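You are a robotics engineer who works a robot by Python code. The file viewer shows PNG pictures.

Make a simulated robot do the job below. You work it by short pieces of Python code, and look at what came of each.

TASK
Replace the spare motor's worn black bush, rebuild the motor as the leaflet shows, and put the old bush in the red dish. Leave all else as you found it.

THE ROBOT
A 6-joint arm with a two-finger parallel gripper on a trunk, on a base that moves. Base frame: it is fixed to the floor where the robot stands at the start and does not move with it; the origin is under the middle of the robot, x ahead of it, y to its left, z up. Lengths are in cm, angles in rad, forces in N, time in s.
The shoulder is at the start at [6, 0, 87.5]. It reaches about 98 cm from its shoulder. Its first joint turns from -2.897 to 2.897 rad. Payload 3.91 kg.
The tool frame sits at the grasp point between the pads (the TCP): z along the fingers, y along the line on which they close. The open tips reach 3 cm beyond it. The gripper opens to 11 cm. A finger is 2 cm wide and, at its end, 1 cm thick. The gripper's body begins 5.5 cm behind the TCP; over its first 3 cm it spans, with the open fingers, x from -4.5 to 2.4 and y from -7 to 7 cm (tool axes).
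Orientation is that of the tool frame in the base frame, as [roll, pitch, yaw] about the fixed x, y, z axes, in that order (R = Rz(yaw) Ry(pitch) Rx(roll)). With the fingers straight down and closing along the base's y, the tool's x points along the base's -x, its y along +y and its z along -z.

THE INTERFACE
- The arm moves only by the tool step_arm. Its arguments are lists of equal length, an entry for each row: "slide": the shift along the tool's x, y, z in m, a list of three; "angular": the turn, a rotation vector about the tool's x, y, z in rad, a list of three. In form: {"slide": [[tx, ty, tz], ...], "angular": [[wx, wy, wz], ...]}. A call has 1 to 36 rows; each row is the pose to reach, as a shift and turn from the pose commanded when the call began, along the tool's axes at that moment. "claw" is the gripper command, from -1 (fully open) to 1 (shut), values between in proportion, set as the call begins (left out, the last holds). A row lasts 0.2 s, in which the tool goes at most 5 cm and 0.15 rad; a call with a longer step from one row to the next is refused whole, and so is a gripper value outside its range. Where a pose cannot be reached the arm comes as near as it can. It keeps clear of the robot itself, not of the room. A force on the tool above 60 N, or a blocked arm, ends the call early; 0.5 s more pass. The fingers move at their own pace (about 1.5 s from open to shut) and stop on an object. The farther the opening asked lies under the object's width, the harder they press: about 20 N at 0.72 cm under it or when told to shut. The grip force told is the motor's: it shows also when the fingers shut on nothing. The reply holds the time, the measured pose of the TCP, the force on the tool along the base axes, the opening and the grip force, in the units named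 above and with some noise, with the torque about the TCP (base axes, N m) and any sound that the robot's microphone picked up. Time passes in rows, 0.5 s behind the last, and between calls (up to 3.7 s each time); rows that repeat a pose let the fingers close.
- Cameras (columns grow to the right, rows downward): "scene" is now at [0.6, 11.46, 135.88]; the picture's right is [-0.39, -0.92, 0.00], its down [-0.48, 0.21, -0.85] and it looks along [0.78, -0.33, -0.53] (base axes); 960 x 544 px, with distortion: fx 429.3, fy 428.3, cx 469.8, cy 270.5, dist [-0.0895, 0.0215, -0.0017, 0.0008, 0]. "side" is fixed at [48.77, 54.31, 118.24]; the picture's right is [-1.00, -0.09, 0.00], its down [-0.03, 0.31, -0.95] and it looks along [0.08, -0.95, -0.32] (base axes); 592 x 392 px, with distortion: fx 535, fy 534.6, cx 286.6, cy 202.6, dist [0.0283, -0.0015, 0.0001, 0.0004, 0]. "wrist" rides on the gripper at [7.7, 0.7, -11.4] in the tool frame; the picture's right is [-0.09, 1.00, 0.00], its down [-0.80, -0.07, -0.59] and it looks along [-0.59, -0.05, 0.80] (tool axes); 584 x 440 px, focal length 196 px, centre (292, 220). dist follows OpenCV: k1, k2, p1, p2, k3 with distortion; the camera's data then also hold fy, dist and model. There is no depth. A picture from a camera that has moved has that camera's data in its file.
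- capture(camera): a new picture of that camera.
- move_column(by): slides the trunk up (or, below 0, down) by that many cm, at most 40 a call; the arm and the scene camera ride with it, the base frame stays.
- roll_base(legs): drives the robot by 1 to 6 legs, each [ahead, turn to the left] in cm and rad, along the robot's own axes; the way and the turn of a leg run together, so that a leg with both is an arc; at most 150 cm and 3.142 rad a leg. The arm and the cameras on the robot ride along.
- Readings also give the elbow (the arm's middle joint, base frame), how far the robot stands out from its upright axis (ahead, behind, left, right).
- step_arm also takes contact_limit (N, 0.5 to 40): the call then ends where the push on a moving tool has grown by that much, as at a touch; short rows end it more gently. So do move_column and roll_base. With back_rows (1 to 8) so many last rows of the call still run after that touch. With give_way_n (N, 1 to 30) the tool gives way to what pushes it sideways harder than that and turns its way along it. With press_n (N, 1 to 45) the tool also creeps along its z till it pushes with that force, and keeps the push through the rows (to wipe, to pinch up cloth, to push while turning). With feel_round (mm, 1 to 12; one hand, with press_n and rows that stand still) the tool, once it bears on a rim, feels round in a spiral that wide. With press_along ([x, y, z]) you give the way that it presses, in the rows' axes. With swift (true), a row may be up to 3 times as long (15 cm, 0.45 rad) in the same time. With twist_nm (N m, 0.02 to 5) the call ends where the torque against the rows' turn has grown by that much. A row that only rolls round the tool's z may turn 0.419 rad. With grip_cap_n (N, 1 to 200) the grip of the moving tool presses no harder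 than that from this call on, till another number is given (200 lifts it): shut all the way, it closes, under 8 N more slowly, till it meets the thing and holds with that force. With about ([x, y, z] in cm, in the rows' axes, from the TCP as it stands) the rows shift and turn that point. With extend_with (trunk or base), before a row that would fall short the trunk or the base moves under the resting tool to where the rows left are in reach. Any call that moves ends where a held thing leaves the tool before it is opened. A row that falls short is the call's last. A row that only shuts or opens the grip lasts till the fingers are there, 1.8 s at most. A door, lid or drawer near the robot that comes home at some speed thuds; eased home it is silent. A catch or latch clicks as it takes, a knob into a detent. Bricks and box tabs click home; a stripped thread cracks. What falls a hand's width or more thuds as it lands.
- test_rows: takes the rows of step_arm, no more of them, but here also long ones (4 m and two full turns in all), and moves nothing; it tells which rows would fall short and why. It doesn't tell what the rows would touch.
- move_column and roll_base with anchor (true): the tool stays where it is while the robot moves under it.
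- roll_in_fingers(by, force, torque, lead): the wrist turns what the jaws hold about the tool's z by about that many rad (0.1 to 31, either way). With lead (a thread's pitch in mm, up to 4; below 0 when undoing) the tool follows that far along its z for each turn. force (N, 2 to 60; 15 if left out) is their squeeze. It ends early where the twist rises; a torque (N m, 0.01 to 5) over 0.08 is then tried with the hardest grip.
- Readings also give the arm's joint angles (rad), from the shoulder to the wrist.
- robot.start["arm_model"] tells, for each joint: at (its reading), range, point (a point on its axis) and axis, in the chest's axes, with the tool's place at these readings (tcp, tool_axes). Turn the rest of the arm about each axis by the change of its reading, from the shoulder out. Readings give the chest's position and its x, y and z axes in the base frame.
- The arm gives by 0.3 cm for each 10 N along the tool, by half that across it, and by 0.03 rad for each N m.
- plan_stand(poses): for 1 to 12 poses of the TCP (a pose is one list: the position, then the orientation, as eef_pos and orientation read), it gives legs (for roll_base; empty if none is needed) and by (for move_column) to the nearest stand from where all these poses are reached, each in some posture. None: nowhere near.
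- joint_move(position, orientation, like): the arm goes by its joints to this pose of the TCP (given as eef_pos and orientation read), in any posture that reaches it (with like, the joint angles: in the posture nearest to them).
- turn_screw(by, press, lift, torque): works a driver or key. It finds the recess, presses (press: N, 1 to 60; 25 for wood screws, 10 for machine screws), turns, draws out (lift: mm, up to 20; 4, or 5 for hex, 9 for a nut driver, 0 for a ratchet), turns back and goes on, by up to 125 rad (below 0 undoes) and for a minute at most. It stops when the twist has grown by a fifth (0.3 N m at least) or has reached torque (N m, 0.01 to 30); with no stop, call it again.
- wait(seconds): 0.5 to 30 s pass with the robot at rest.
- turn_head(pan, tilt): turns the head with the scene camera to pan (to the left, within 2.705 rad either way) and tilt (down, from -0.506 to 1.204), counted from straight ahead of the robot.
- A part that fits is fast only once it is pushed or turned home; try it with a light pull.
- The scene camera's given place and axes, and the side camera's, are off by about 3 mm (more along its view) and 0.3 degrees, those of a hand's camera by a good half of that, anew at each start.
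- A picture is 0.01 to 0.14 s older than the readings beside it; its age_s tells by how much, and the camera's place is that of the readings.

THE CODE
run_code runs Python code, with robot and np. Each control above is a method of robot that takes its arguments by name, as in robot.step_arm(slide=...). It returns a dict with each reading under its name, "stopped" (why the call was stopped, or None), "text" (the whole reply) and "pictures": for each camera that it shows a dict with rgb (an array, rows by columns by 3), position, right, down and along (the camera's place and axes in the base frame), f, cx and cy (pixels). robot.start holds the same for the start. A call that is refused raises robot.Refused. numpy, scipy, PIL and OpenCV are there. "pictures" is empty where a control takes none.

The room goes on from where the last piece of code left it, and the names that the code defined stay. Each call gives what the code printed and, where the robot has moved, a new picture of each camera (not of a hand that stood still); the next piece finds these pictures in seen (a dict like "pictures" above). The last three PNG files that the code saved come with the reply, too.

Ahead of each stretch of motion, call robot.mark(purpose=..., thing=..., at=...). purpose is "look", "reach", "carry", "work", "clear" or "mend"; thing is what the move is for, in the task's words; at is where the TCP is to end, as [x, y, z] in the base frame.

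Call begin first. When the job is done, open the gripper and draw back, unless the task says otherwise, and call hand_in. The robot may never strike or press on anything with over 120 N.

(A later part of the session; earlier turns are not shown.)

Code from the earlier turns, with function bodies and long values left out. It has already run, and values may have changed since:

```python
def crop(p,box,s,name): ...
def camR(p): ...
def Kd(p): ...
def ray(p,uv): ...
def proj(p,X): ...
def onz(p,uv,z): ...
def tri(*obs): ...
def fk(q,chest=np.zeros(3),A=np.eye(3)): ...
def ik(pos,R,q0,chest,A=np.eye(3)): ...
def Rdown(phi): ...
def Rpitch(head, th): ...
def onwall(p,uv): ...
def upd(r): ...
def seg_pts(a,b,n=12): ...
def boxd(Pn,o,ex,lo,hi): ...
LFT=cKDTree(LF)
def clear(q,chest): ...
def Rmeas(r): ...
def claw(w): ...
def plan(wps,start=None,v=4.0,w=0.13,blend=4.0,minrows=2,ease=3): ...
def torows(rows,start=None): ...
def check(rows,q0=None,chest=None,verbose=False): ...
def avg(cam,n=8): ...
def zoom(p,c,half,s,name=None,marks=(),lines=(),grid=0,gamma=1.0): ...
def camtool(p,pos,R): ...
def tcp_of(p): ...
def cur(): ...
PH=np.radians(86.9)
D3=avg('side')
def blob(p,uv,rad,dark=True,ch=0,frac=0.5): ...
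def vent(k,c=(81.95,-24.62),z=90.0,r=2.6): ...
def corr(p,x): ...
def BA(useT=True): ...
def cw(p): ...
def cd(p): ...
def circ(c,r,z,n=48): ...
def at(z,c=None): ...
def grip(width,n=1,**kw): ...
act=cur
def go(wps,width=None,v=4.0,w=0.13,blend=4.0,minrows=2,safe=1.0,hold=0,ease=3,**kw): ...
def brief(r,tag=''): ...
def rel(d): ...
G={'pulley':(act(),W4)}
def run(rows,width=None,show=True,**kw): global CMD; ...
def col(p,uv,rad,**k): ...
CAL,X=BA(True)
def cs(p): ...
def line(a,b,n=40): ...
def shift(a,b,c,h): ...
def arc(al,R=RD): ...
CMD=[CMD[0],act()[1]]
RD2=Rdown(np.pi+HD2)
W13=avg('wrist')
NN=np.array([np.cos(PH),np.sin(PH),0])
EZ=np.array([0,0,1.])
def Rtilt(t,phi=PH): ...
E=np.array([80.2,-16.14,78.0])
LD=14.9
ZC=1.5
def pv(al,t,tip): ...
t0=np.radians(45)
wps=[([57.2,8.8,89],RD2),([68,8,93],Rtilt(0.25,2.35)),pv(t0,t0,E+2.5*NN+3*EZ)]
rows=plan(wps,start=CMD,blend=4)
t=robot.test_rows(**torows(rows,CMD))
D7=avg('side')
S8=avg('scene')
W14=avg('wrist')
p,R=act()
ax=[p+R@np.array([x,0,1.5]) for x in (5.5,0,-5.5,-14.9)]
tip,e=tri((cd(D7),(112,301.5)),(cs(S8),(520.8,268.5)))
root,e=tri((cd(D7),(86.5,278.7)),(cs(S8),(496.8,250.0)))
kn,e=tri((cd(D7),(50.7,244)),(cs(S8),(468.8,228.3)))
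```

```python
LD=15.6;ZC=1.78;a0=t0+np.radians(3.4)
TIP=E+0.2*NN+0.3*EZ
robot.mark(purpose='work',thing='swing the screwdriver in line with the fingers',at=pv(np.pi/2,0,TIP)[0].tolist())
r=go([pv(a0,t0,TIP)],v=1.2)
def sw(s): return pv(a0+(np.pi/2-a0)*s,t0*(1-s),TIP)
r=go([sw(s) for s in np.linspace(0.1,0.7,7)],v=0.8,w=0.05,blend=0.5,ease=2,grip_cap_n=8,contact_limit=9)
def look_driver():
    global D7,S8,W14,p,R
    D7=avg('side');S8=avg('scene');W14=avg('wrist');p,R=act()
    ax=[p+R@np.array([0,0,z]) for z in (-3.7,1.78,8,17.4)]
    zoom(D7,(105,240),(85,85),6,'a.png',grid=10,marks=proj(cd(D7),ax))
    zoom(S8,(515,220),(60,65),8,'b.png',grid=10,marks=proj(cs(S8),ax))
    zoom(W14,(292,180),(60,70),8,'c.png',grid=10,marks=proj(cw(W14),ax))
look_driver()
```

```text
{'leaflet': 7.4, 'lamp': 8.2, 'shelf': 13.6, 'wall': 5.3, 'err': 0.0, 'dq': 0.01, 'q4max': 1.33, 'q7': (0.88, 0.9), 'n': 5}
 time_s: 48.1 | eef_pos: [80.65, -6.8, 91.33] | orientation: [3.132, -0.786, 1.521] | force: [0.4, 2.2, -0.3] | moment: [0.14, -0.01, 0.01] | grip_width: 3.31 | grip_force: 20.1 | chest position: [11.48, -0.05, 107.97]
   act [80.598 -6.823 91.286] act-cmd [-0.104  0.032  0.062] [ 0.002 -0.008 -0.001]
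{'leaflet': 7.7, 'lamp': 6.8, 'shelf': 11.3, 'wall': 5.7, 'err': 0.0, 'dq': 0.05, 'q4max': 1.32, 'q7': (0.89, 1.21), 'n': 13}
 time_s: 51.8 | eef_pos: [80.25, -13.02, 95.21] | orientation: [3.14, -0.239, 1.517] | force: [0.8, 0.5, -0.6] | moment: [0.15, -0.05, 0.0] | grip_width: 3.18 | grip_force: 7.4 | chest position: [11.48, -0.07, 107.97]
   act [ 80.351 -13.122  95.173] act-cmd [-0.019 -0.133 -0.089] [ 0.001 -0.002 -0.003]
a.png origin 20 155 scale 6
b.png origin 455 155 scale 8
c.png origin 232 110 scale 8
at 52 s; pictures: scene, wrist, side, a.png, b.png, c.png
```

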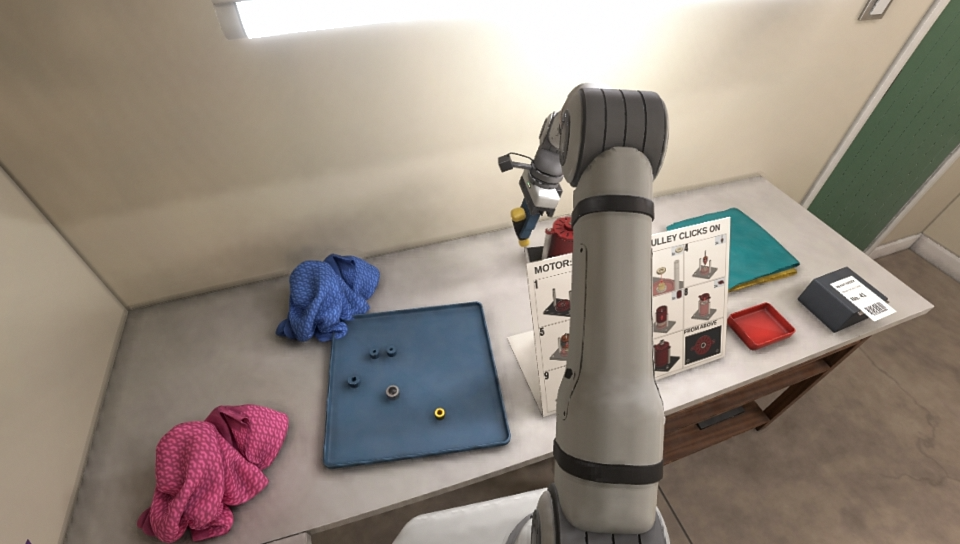

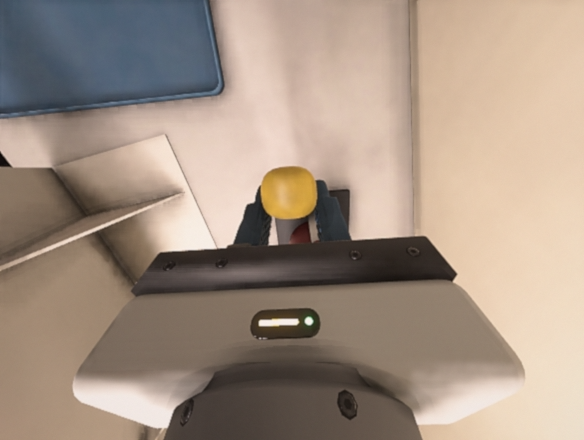

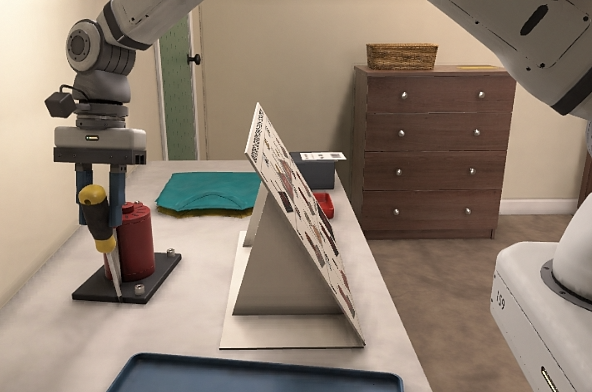

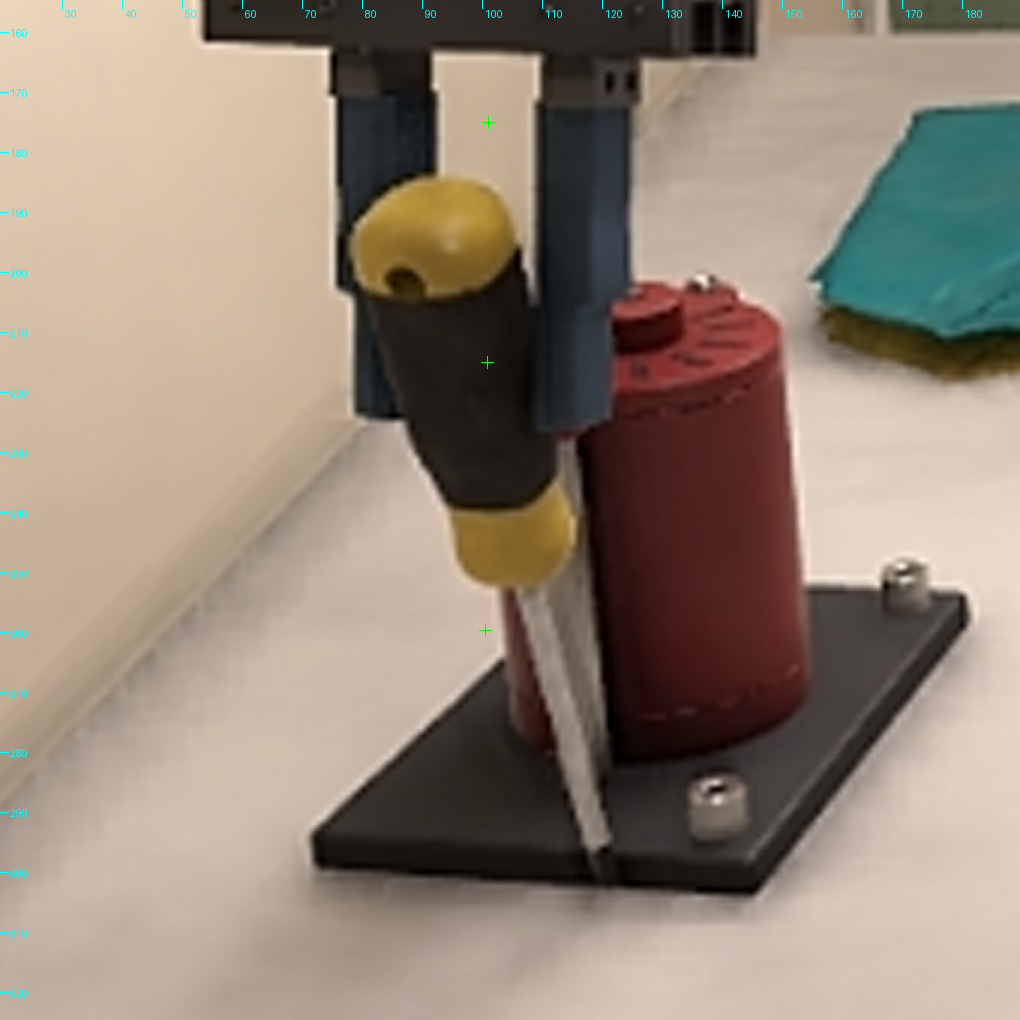

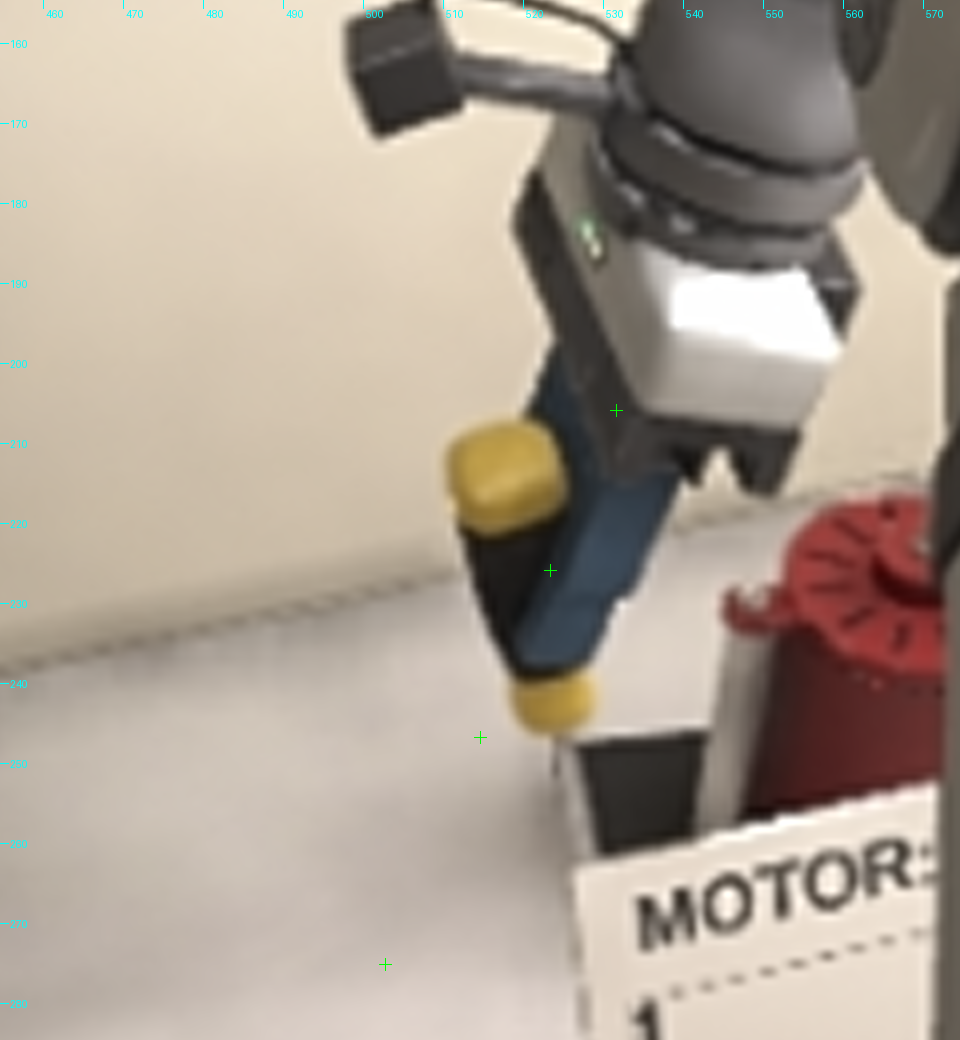

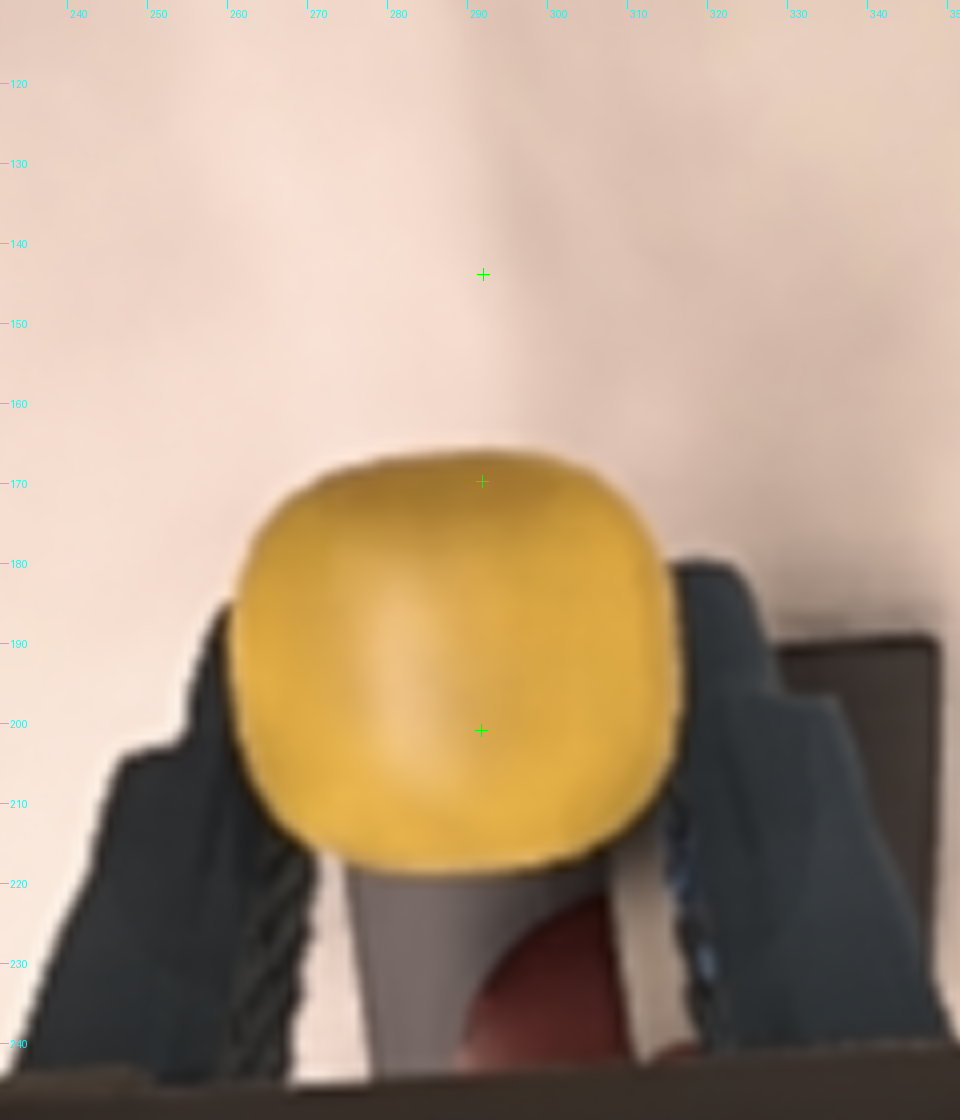

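```python
def T(x): return R.T@(x-p)
kn,e=tri((cd(D7),(91.8,194.5)),(cs(S8),(518,214.3)),(cw(W14),(288.7,192.3)));print('knob',kn,e,T(kn))
fe,e=tri((cd(D7),(105,244.5)),(cs(S8),(523.8,241.5)));print('ferrule',fe,e,T(fe))
tp=onz(cd(D7),(120.3,302),78.1);print('tip',tp,T(tp),np.linalg.norm(tp-kn))
for z in (78.0,78.3):print(onz(cd(D7),(120.3,302),z))
d=T(tp)-T(kn);print('angle',np.degrees(np.arctan2(d[0],d[2])),'crosses x=0 at z',T(kn)[2]-T(kn)[0]*d[2]/d[0])
```

```text
knob [ 80.498 -11.156  96.841] [0.06, 0.07, 0.05] [ 2.307  0.038 -1.158]
ferrule [ 80.49  -13.28   88.746] [0.08, 0.08] [-1.655  0.135  6.212]
tip [ 80.547 -16.188  78.1  ] [-6.974  0.337 15.88 ] 19.404466641034873
[ 80.626 -16.363  78.   ]
[ 80.39  -15.837  78.3  ]
angle -28.577941399920515 crosses x=0 at z 3.076968707758428
at 52 s; pictures: none, as the robot has not moved
```

```python
r=grip(0,grip_cap_n=200)
W15=avg('wrist');D8=avg('side')
zoom(W15,(292,195),(50,50),10,'a.png',grid=10)
zoom(D8,(100,215),(35,45),12,'b.png',grid=10,gamma=0.6)
zoom(W13,(292,195),(50,50),10,'c.png',grid=10,gamma=0.55)
```

```text
time_s: 52.4 | eef_pos: [80.28, -13.01, 95.16] | orientation: [3.142, -0.234, 1.515] | force: [0.1, -0.5, -1.0] | mean force: [-0.07, 0.35, -0.73] | moment: [0.01, 0.0, -0.02] | grip_width: 3.15 | grip_force: 19.1 | chest position: [11.47, -0.06, 107.97]
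   at [ 80.256 -13.133  95.157]
a.png origin 242 145 scale 10
b.png origin 65 170 scale 12
c.png origin 242 145 scale 10
at 52 s; pictures: scene, wrist, side, a.png, b.png, c.png
```

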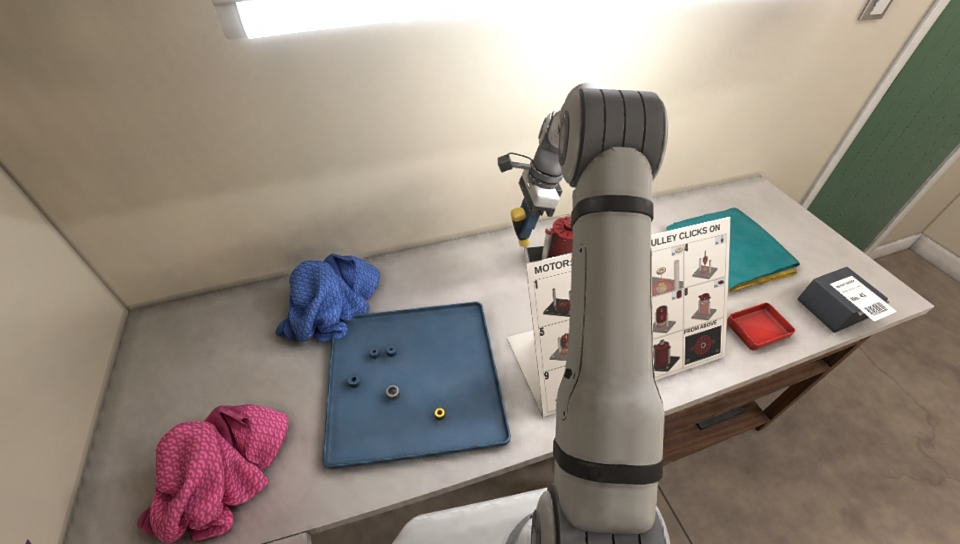

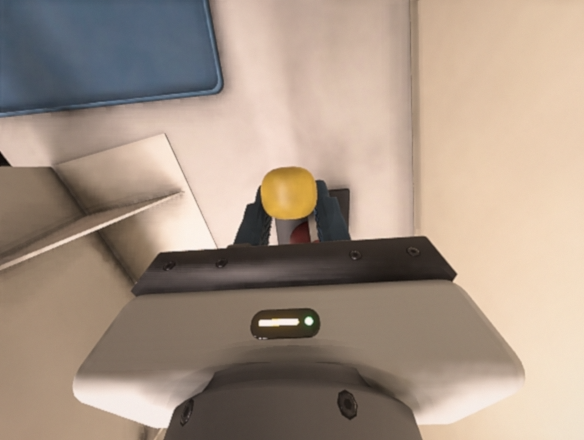

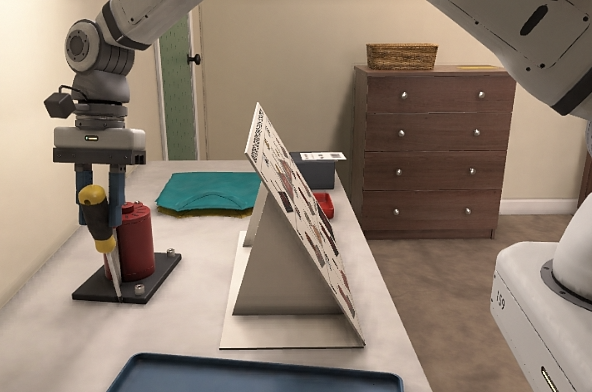

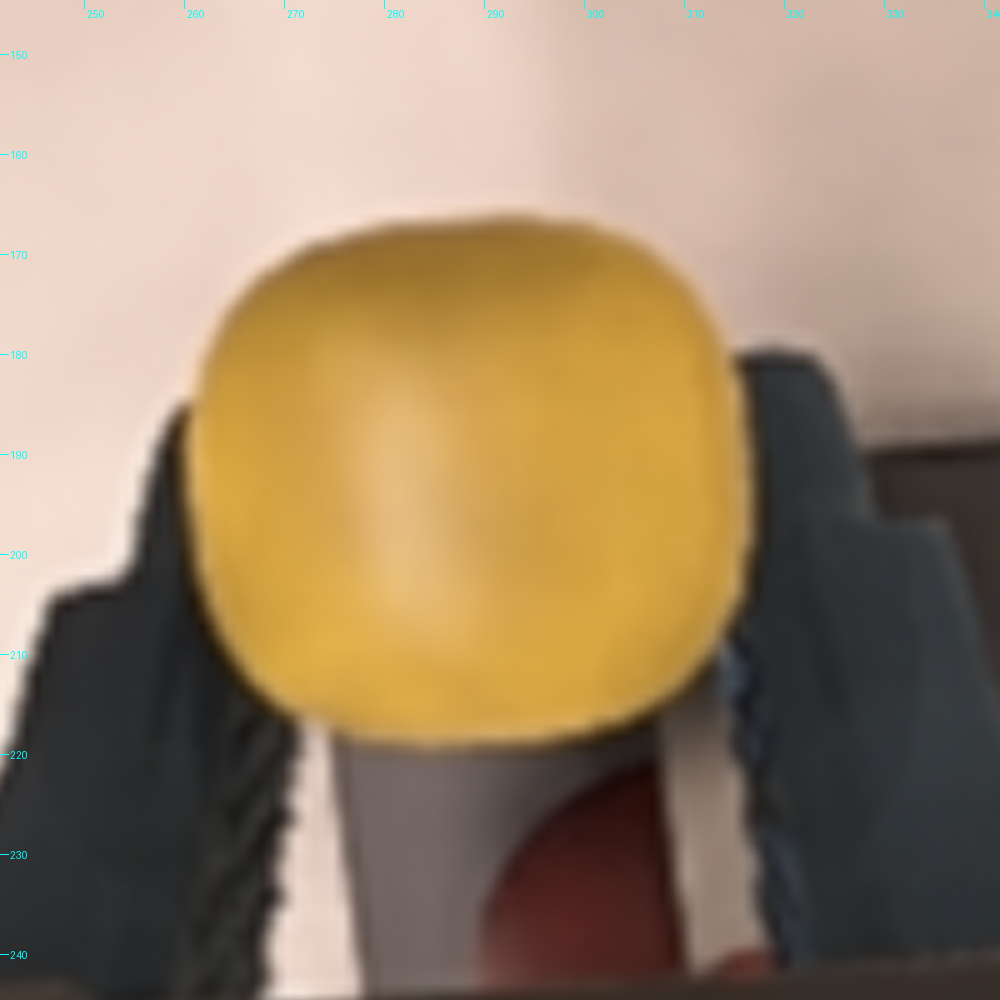

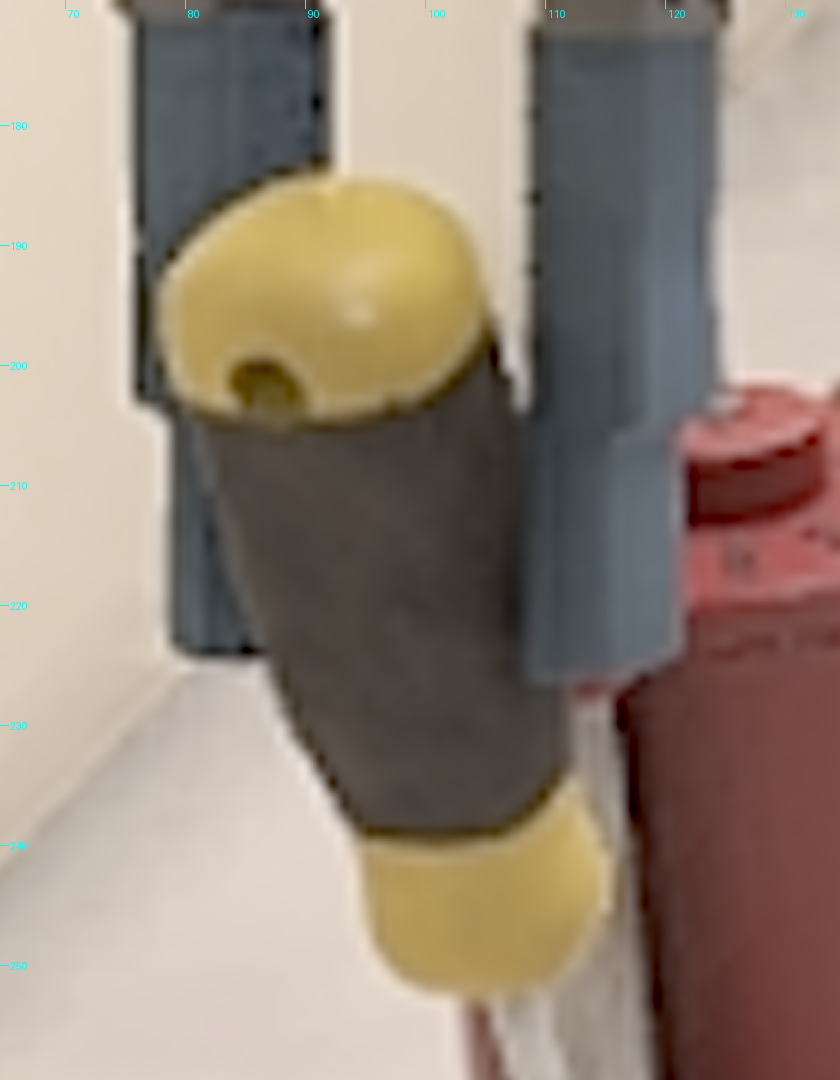

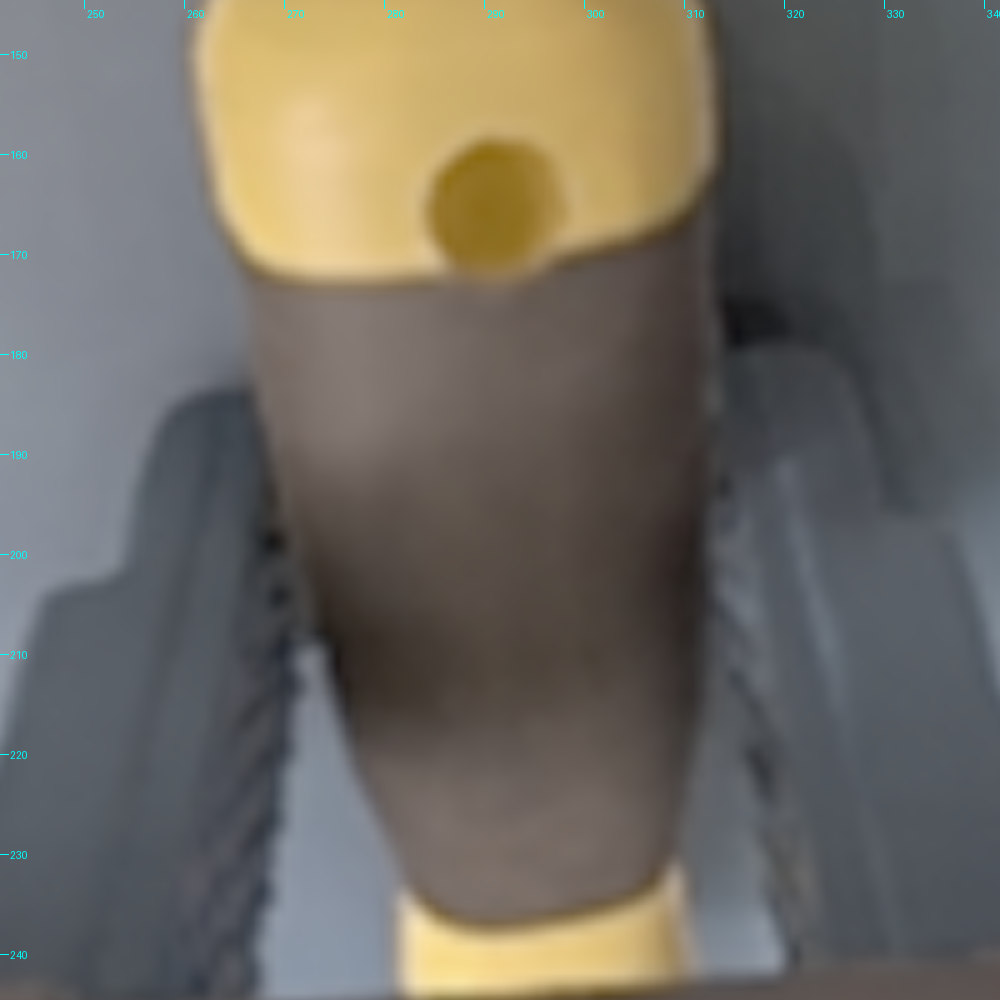

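```python
p,R=act()
Cc=np.array([0.45,0,2.0]);tipw=E+0.25*NN+0.12*EZ
c0=CMD[0]+CMD[1]@Cc;v0=c0-tipw;L2=np.hypot(v0@NN,v0[2]);al0=np.arctan2(v0[2],v0@NN);t1=t0*0.3
print(L2,np.degrees(al0))
al1=np.pi/2-np.arcsin(0.45/L2)
def sw2(s):
    Rr=Rtilt(t1*(1-s));al=al0+(al1-al0)*s
    return (tipw+L2*(np.cos(al)*NN+np.sin(al)*EZ)-Rr@Cc,Rr)
r=go([sw2(s) for s in np.linspace(0.2,1,5)],v=0.6,w=0.04,blend=0.4,ease=2,grip_cap_n=8,contact_limit=9)
look_driver()
```

```text
15.769713236294614 76.01862087704993
{'leaflet': 8.8, 'lamp': 6.6, 'shelf': 10.8, 'wall': 6.0, 'err': 0.0, 'dq': 0.04, 'q4max': 1.33, 'q7': (1.22, 1.38), 'n': 8}
 time_s: 54.6 | eef_pos: [80.1, -15.94, 96.0] | orientation: [3.138, 0.003, 1.516] | force: [-0.4, 0.9, -1.1] | moment: [0.15, 0.01, 0.03] | grip_width: 3.18 | grip_force: 8.5 | chest position: [11.48, -0.07, 107.97]
   act [ 79.965 -15.978  95.828] act-cmd [-0.249 -0.088 -0.055] [-0.008 -0.002 -0.   ]
a.png origin 20 155 scale 6
b.png origin 455 155 scale 8
c.png origin 232 110 scale 8
at 55 s; pictures: scene, wrist, side, a.png, b.png, c.png
```

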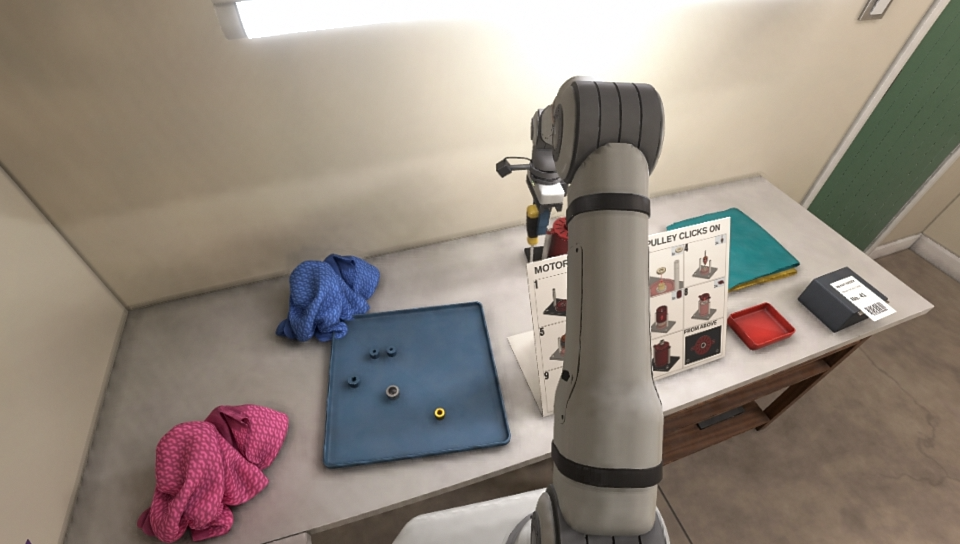

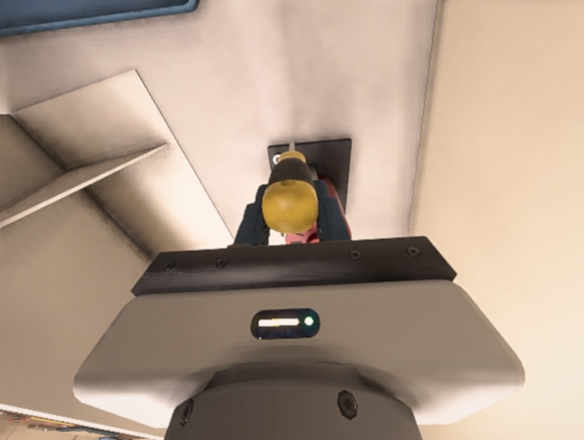

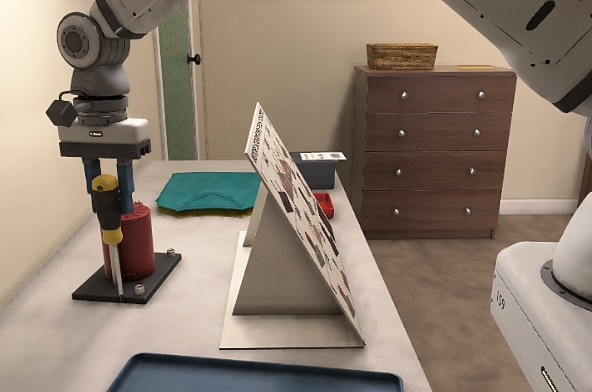

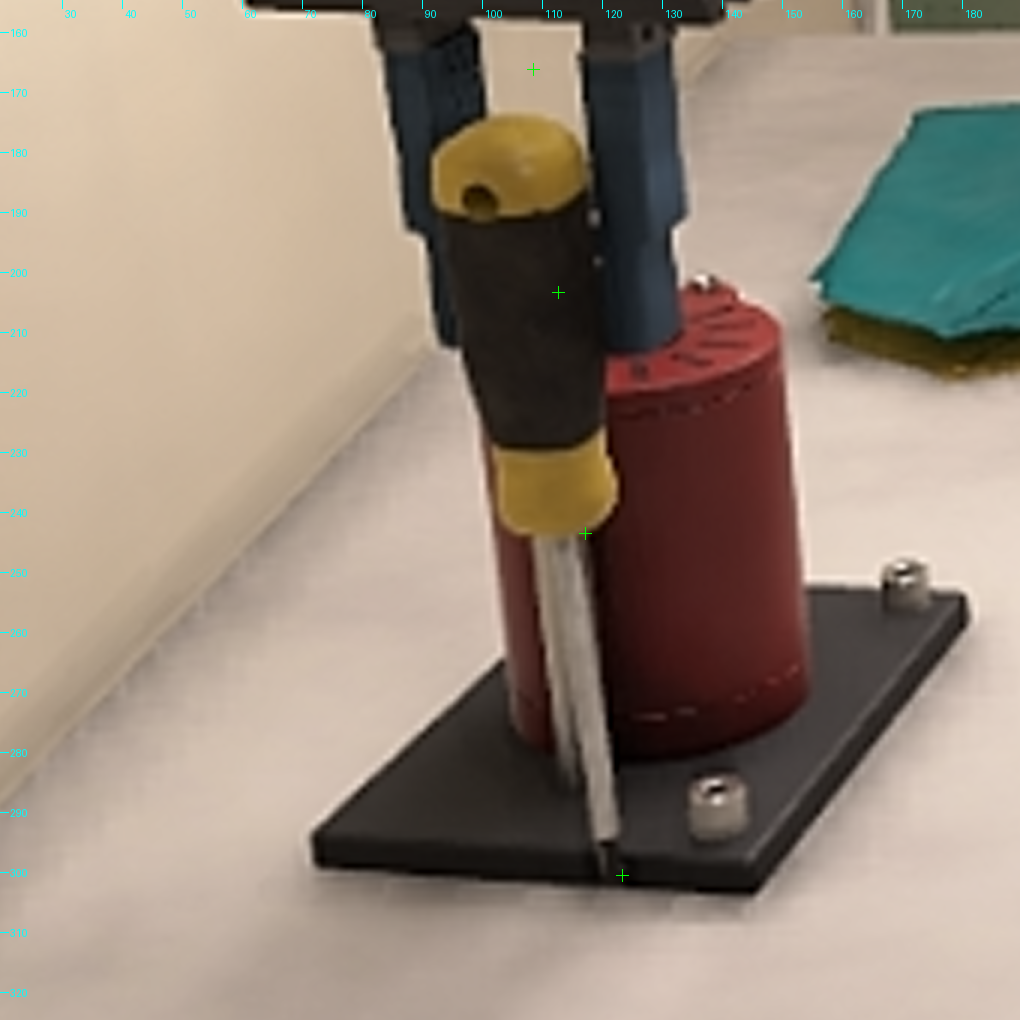

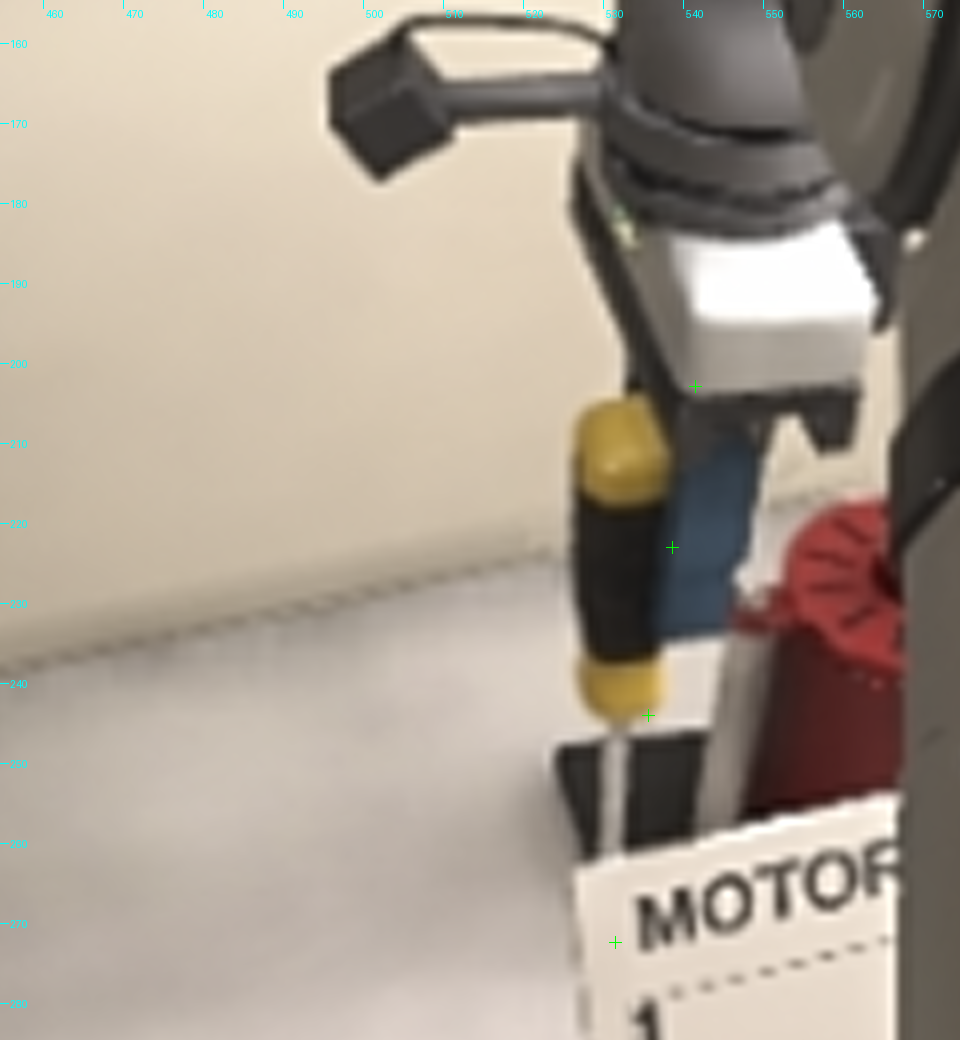

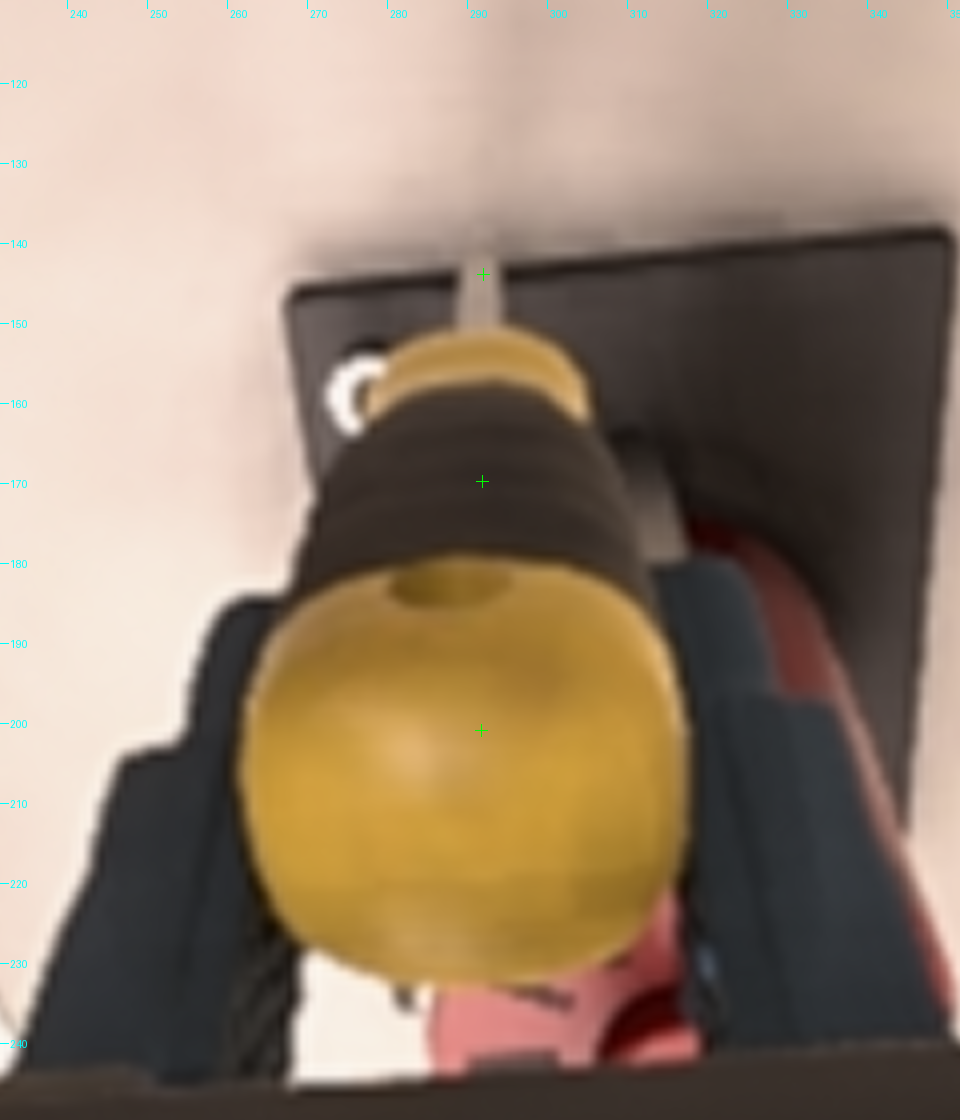

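```python
kn,e=tri((cd(D7),(104.4,183.3)),(cs(S8),(532.3,211.0)),(cw(W14),(289.7,206)));print('knob',kn,e,T(kn))
fe,e=tri((cd(D7),(112,235)),(cs(S8),(532.2,239.8)));print('ferrule',fe,e,T(fe))
tp=onz(cd(D7),(121.0,301.3),78.15);print('tip',tp,T(tp),np.linalg.norm(tp-kn))
d=T(tp)-T(kn);print('angle',np.degrees(np.arctan2(d[0],d[2])),np.degrees(np.arctan2(d[1],d[2])))
print(shift(D3,D7,(160,270),25),shift(D3,D7,(84,292),12))
```

```text
knob [ 80.077 -14.21   97.534] [0.03, 0.01, 0.02] [ 1.759  0.021 -1.72 ]
ferrule [ 80.066 -15.057  89.43 ] [0.16, 0.16] [0.975 0.035 6.391]
tip [ 80.485 -16.319  78.15 ] [-0.176  0.494 17.681] 19.502886505210103
angle -5.695557167934231 1.3974185367078218
(array([-0.002, -0.027], dtype=float32), 1.0) (array([-0.021,  0.073], dtype=float32), 0.997)
at 55 s; pictures: none, as the robot has not moved
```

```python
robot.mark(purpose='mend',thing='screwdriver: re-grip in line with the fingers',at=[82.4,-18,95.5])
tipT=np.array([0.0,0.05,17.6])
r=grip(0,grip_cap_n=200)
Rl=Rtilt(np.radians(12.7));tl=np.r_[(X['scL']+4.1*NN)[:2],78.0]
r=go([rel([0.3,0.35,0.4]),(tl+0.6*EZ-Rl@tipT,Rl)],v=1.0,w=0.06,blend=0.4,ease=2)
r=go([rel([0,0,-1.0])],v=0.12,ease=1,contact_limit=2.5)
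look_driver()
```

```text
time_s: 55.2 | eef_pos: [80.11, -15.94, 95.93] | orientation: [3.138, 0.008, 1.514] | force: [0.0, 0.2, -0.2] | mean force: [-0.07, 0.12, -1.06] | moment: [-0.02, 0.05, -0.02] | grip_width: 3.15 | grip_force: 19.7 | chest position: [11.47, -0.06, 107.97]
   at [ 80.028 -16.042  95.86 ]
{'leaflet': 9.0, 'lamp': 6.5, 'shelf': 10.8, 'wall': 4.9, 'err': 0.0, 'dq': 0.05, 'q4max': 1.32, 'q7': (1.17, 1.38), 'n': 7}
 time_s: 57.1 | eef_pos: [82.25, -19.41, 96.1] | orientation: [3.135, -0.222, 1.515] | force: [-0.4, -0.4, -0.7] | moment: [-0.01, -0.01, -0.03] | grip_width: 3.15 | grip_force: 19.6 | chest position: [11.47, -0.06, 107.97]
   act [ 82.224 -19.544  96.005] act-cmd [-0.02  -0.156  0.235] [-0.002 -0.006 -0.001]
{'leaflet': 10.2, 'lamp': 8.3, 'shelf': 13.3, 'wall': 4.9, 'err': 0.0, 'dq': 0.0, 'q4max': 1.13, 'q7': (1.17, 1.17), 'n': 10}
 time_s: 59.5 | eef_pos: [82.28, -19.65, 95.09] | orientation: [3.135, -0.22, 1.515] | force: [0.2, -0.3, 2.0] | moment: [-0.01, -0.03, 0.01] | grip_width: 3.15 | grip_force: 19.7 | chest position: [11.46, -0.06, 107.97] | stopped in row 9: the force on the tool changed by as much as was asked; the commanded pose now lies on the row's line, as far along as the tool got
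   act [ 82.145 -19.638  95.085] act-cmd [-0.098 -0.25   0.316] [-0.002 -0.007 -0.001]
   cmd on line [ 82.243 -19.388  95.087]
a.png origin 20 155 scale 6
b.png origin 455 155 scale 8
c.png origin 232 110 scale 8
at 59 s; pictures: scene, wrist, side, a.png, b.png, c.png
```

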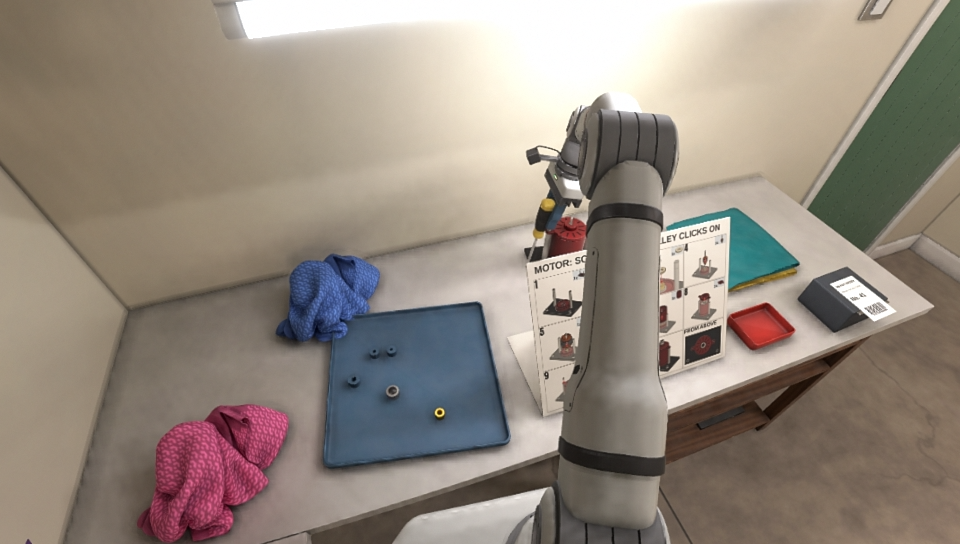

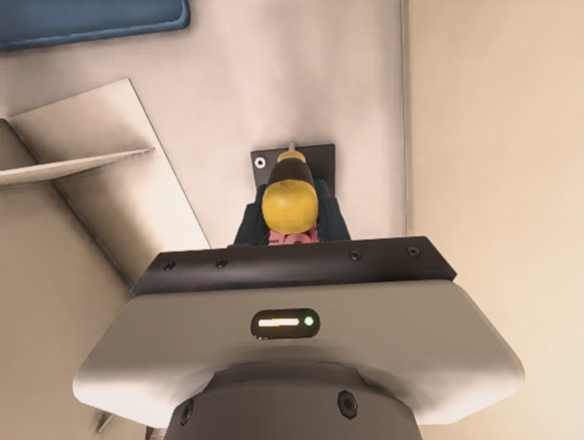

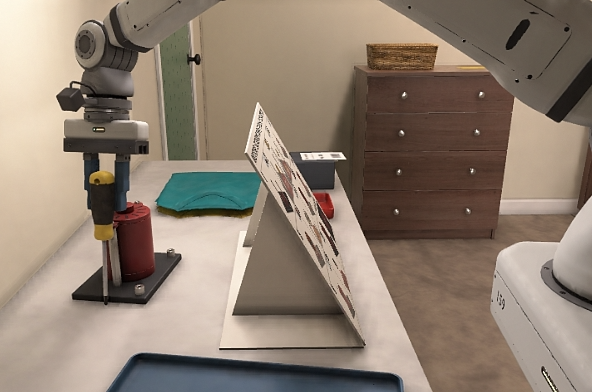

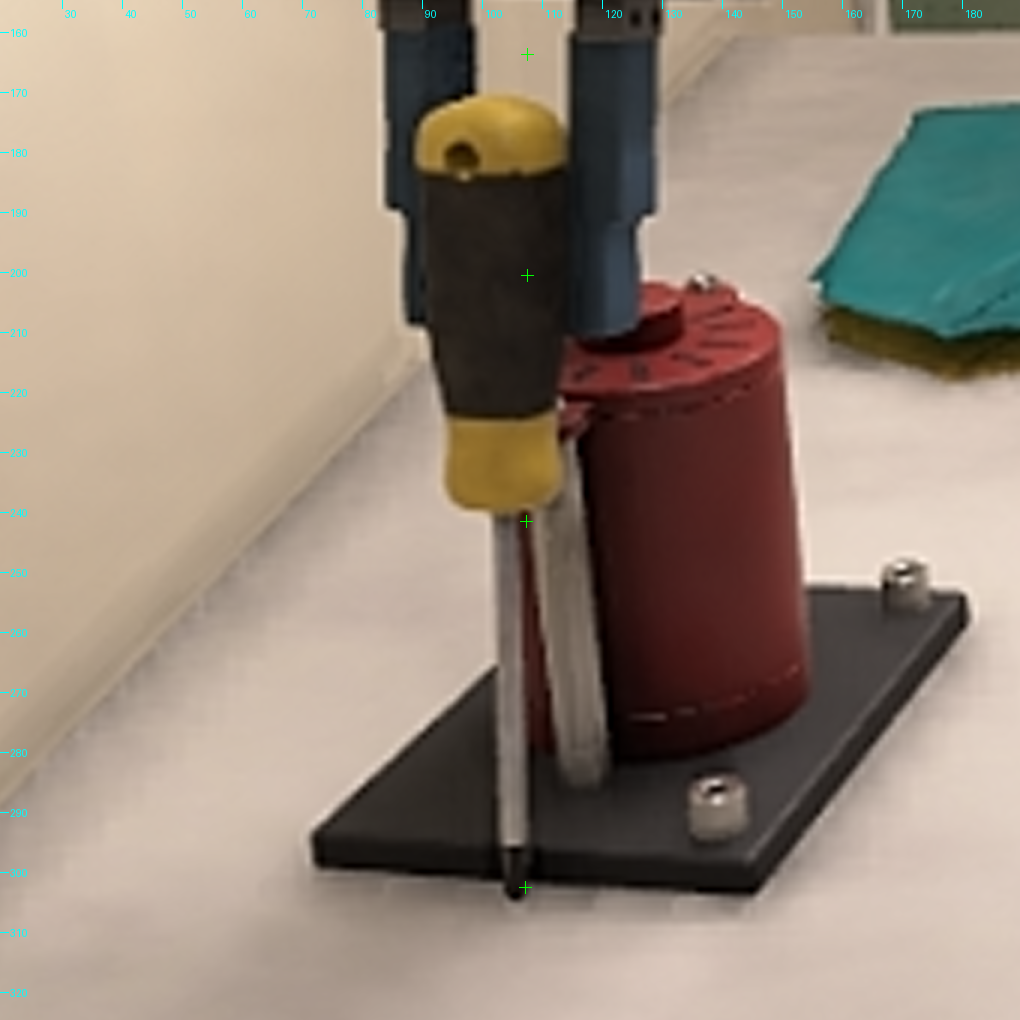

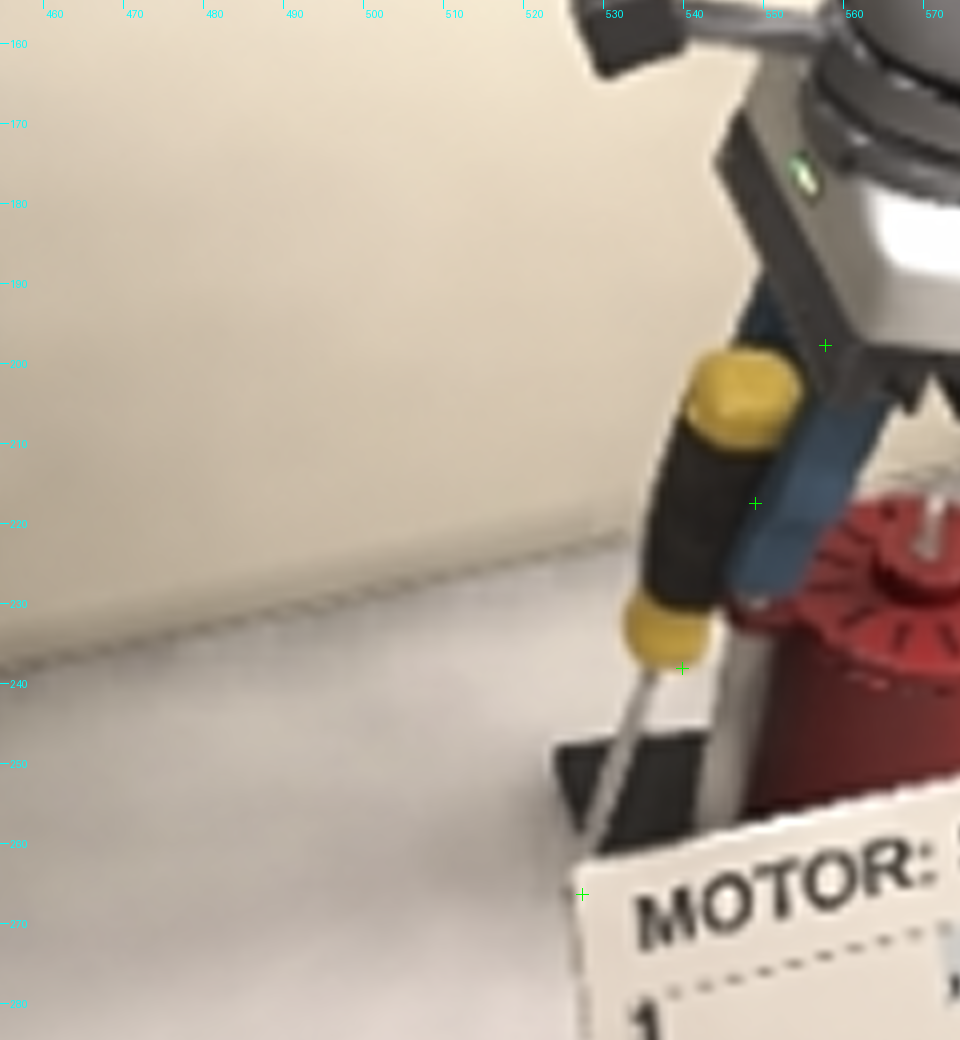

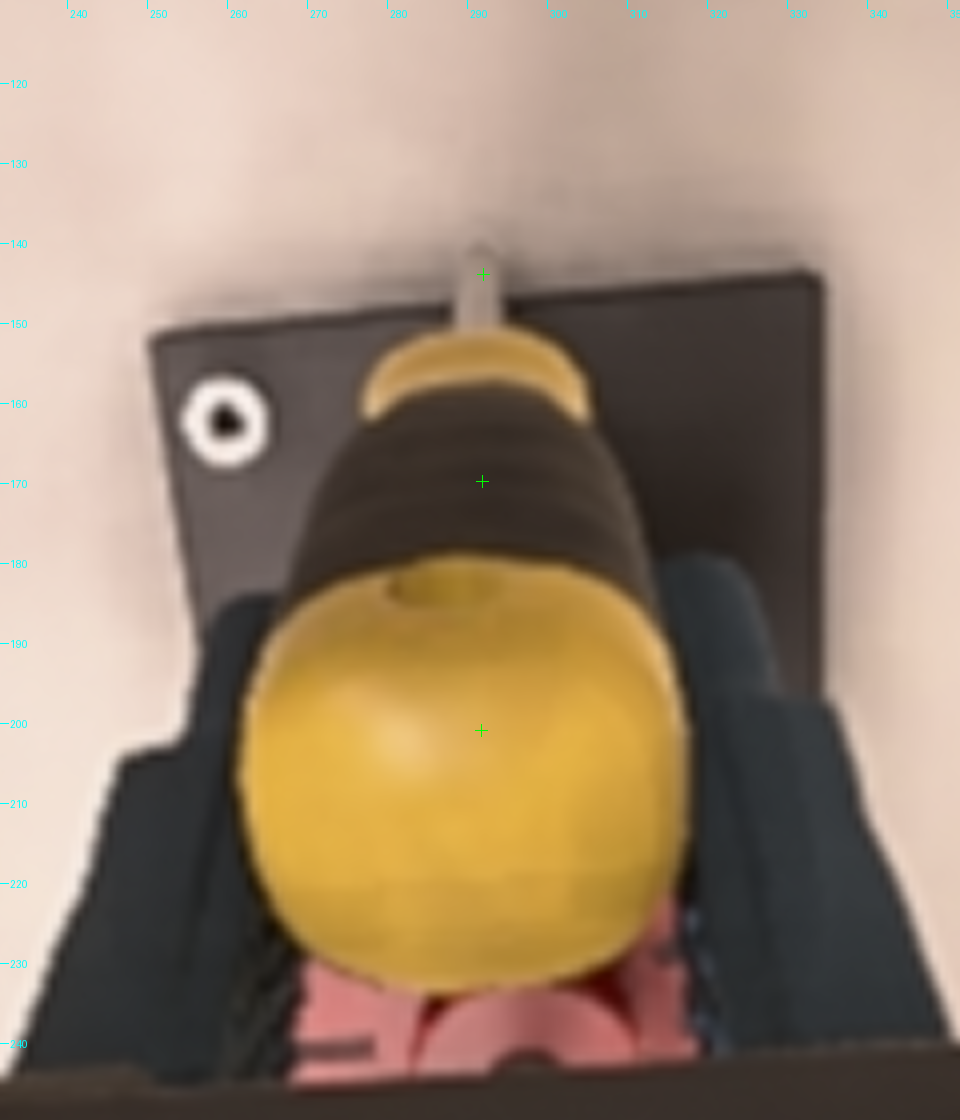

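```python
r=grip(3.62,n=3)
look_driver()
```

```text
time_s: 60.6 | eef_pos: [82.02, -19.49, 95.07] | orientation: [3.135, -0.22, 1.515] | force: [-0.1, -0.2, -0.4] | mean force: [0.14, -0.03, 0.06] | moment: [0.0, -0.01, 0.04] | grip_width: 3.68 | grip_force: 0.1 | chest position: [11.47, -0.06, 107.97]
   at [ 82.018 -19.56   95.109]
a.png origin 20 155 scale 6
b.png origin 455 155 scale 8
c.png origin 232 110 scale 8
at 61 s; pictures: scene, wrist, side, a.png, b.png, c.png
```

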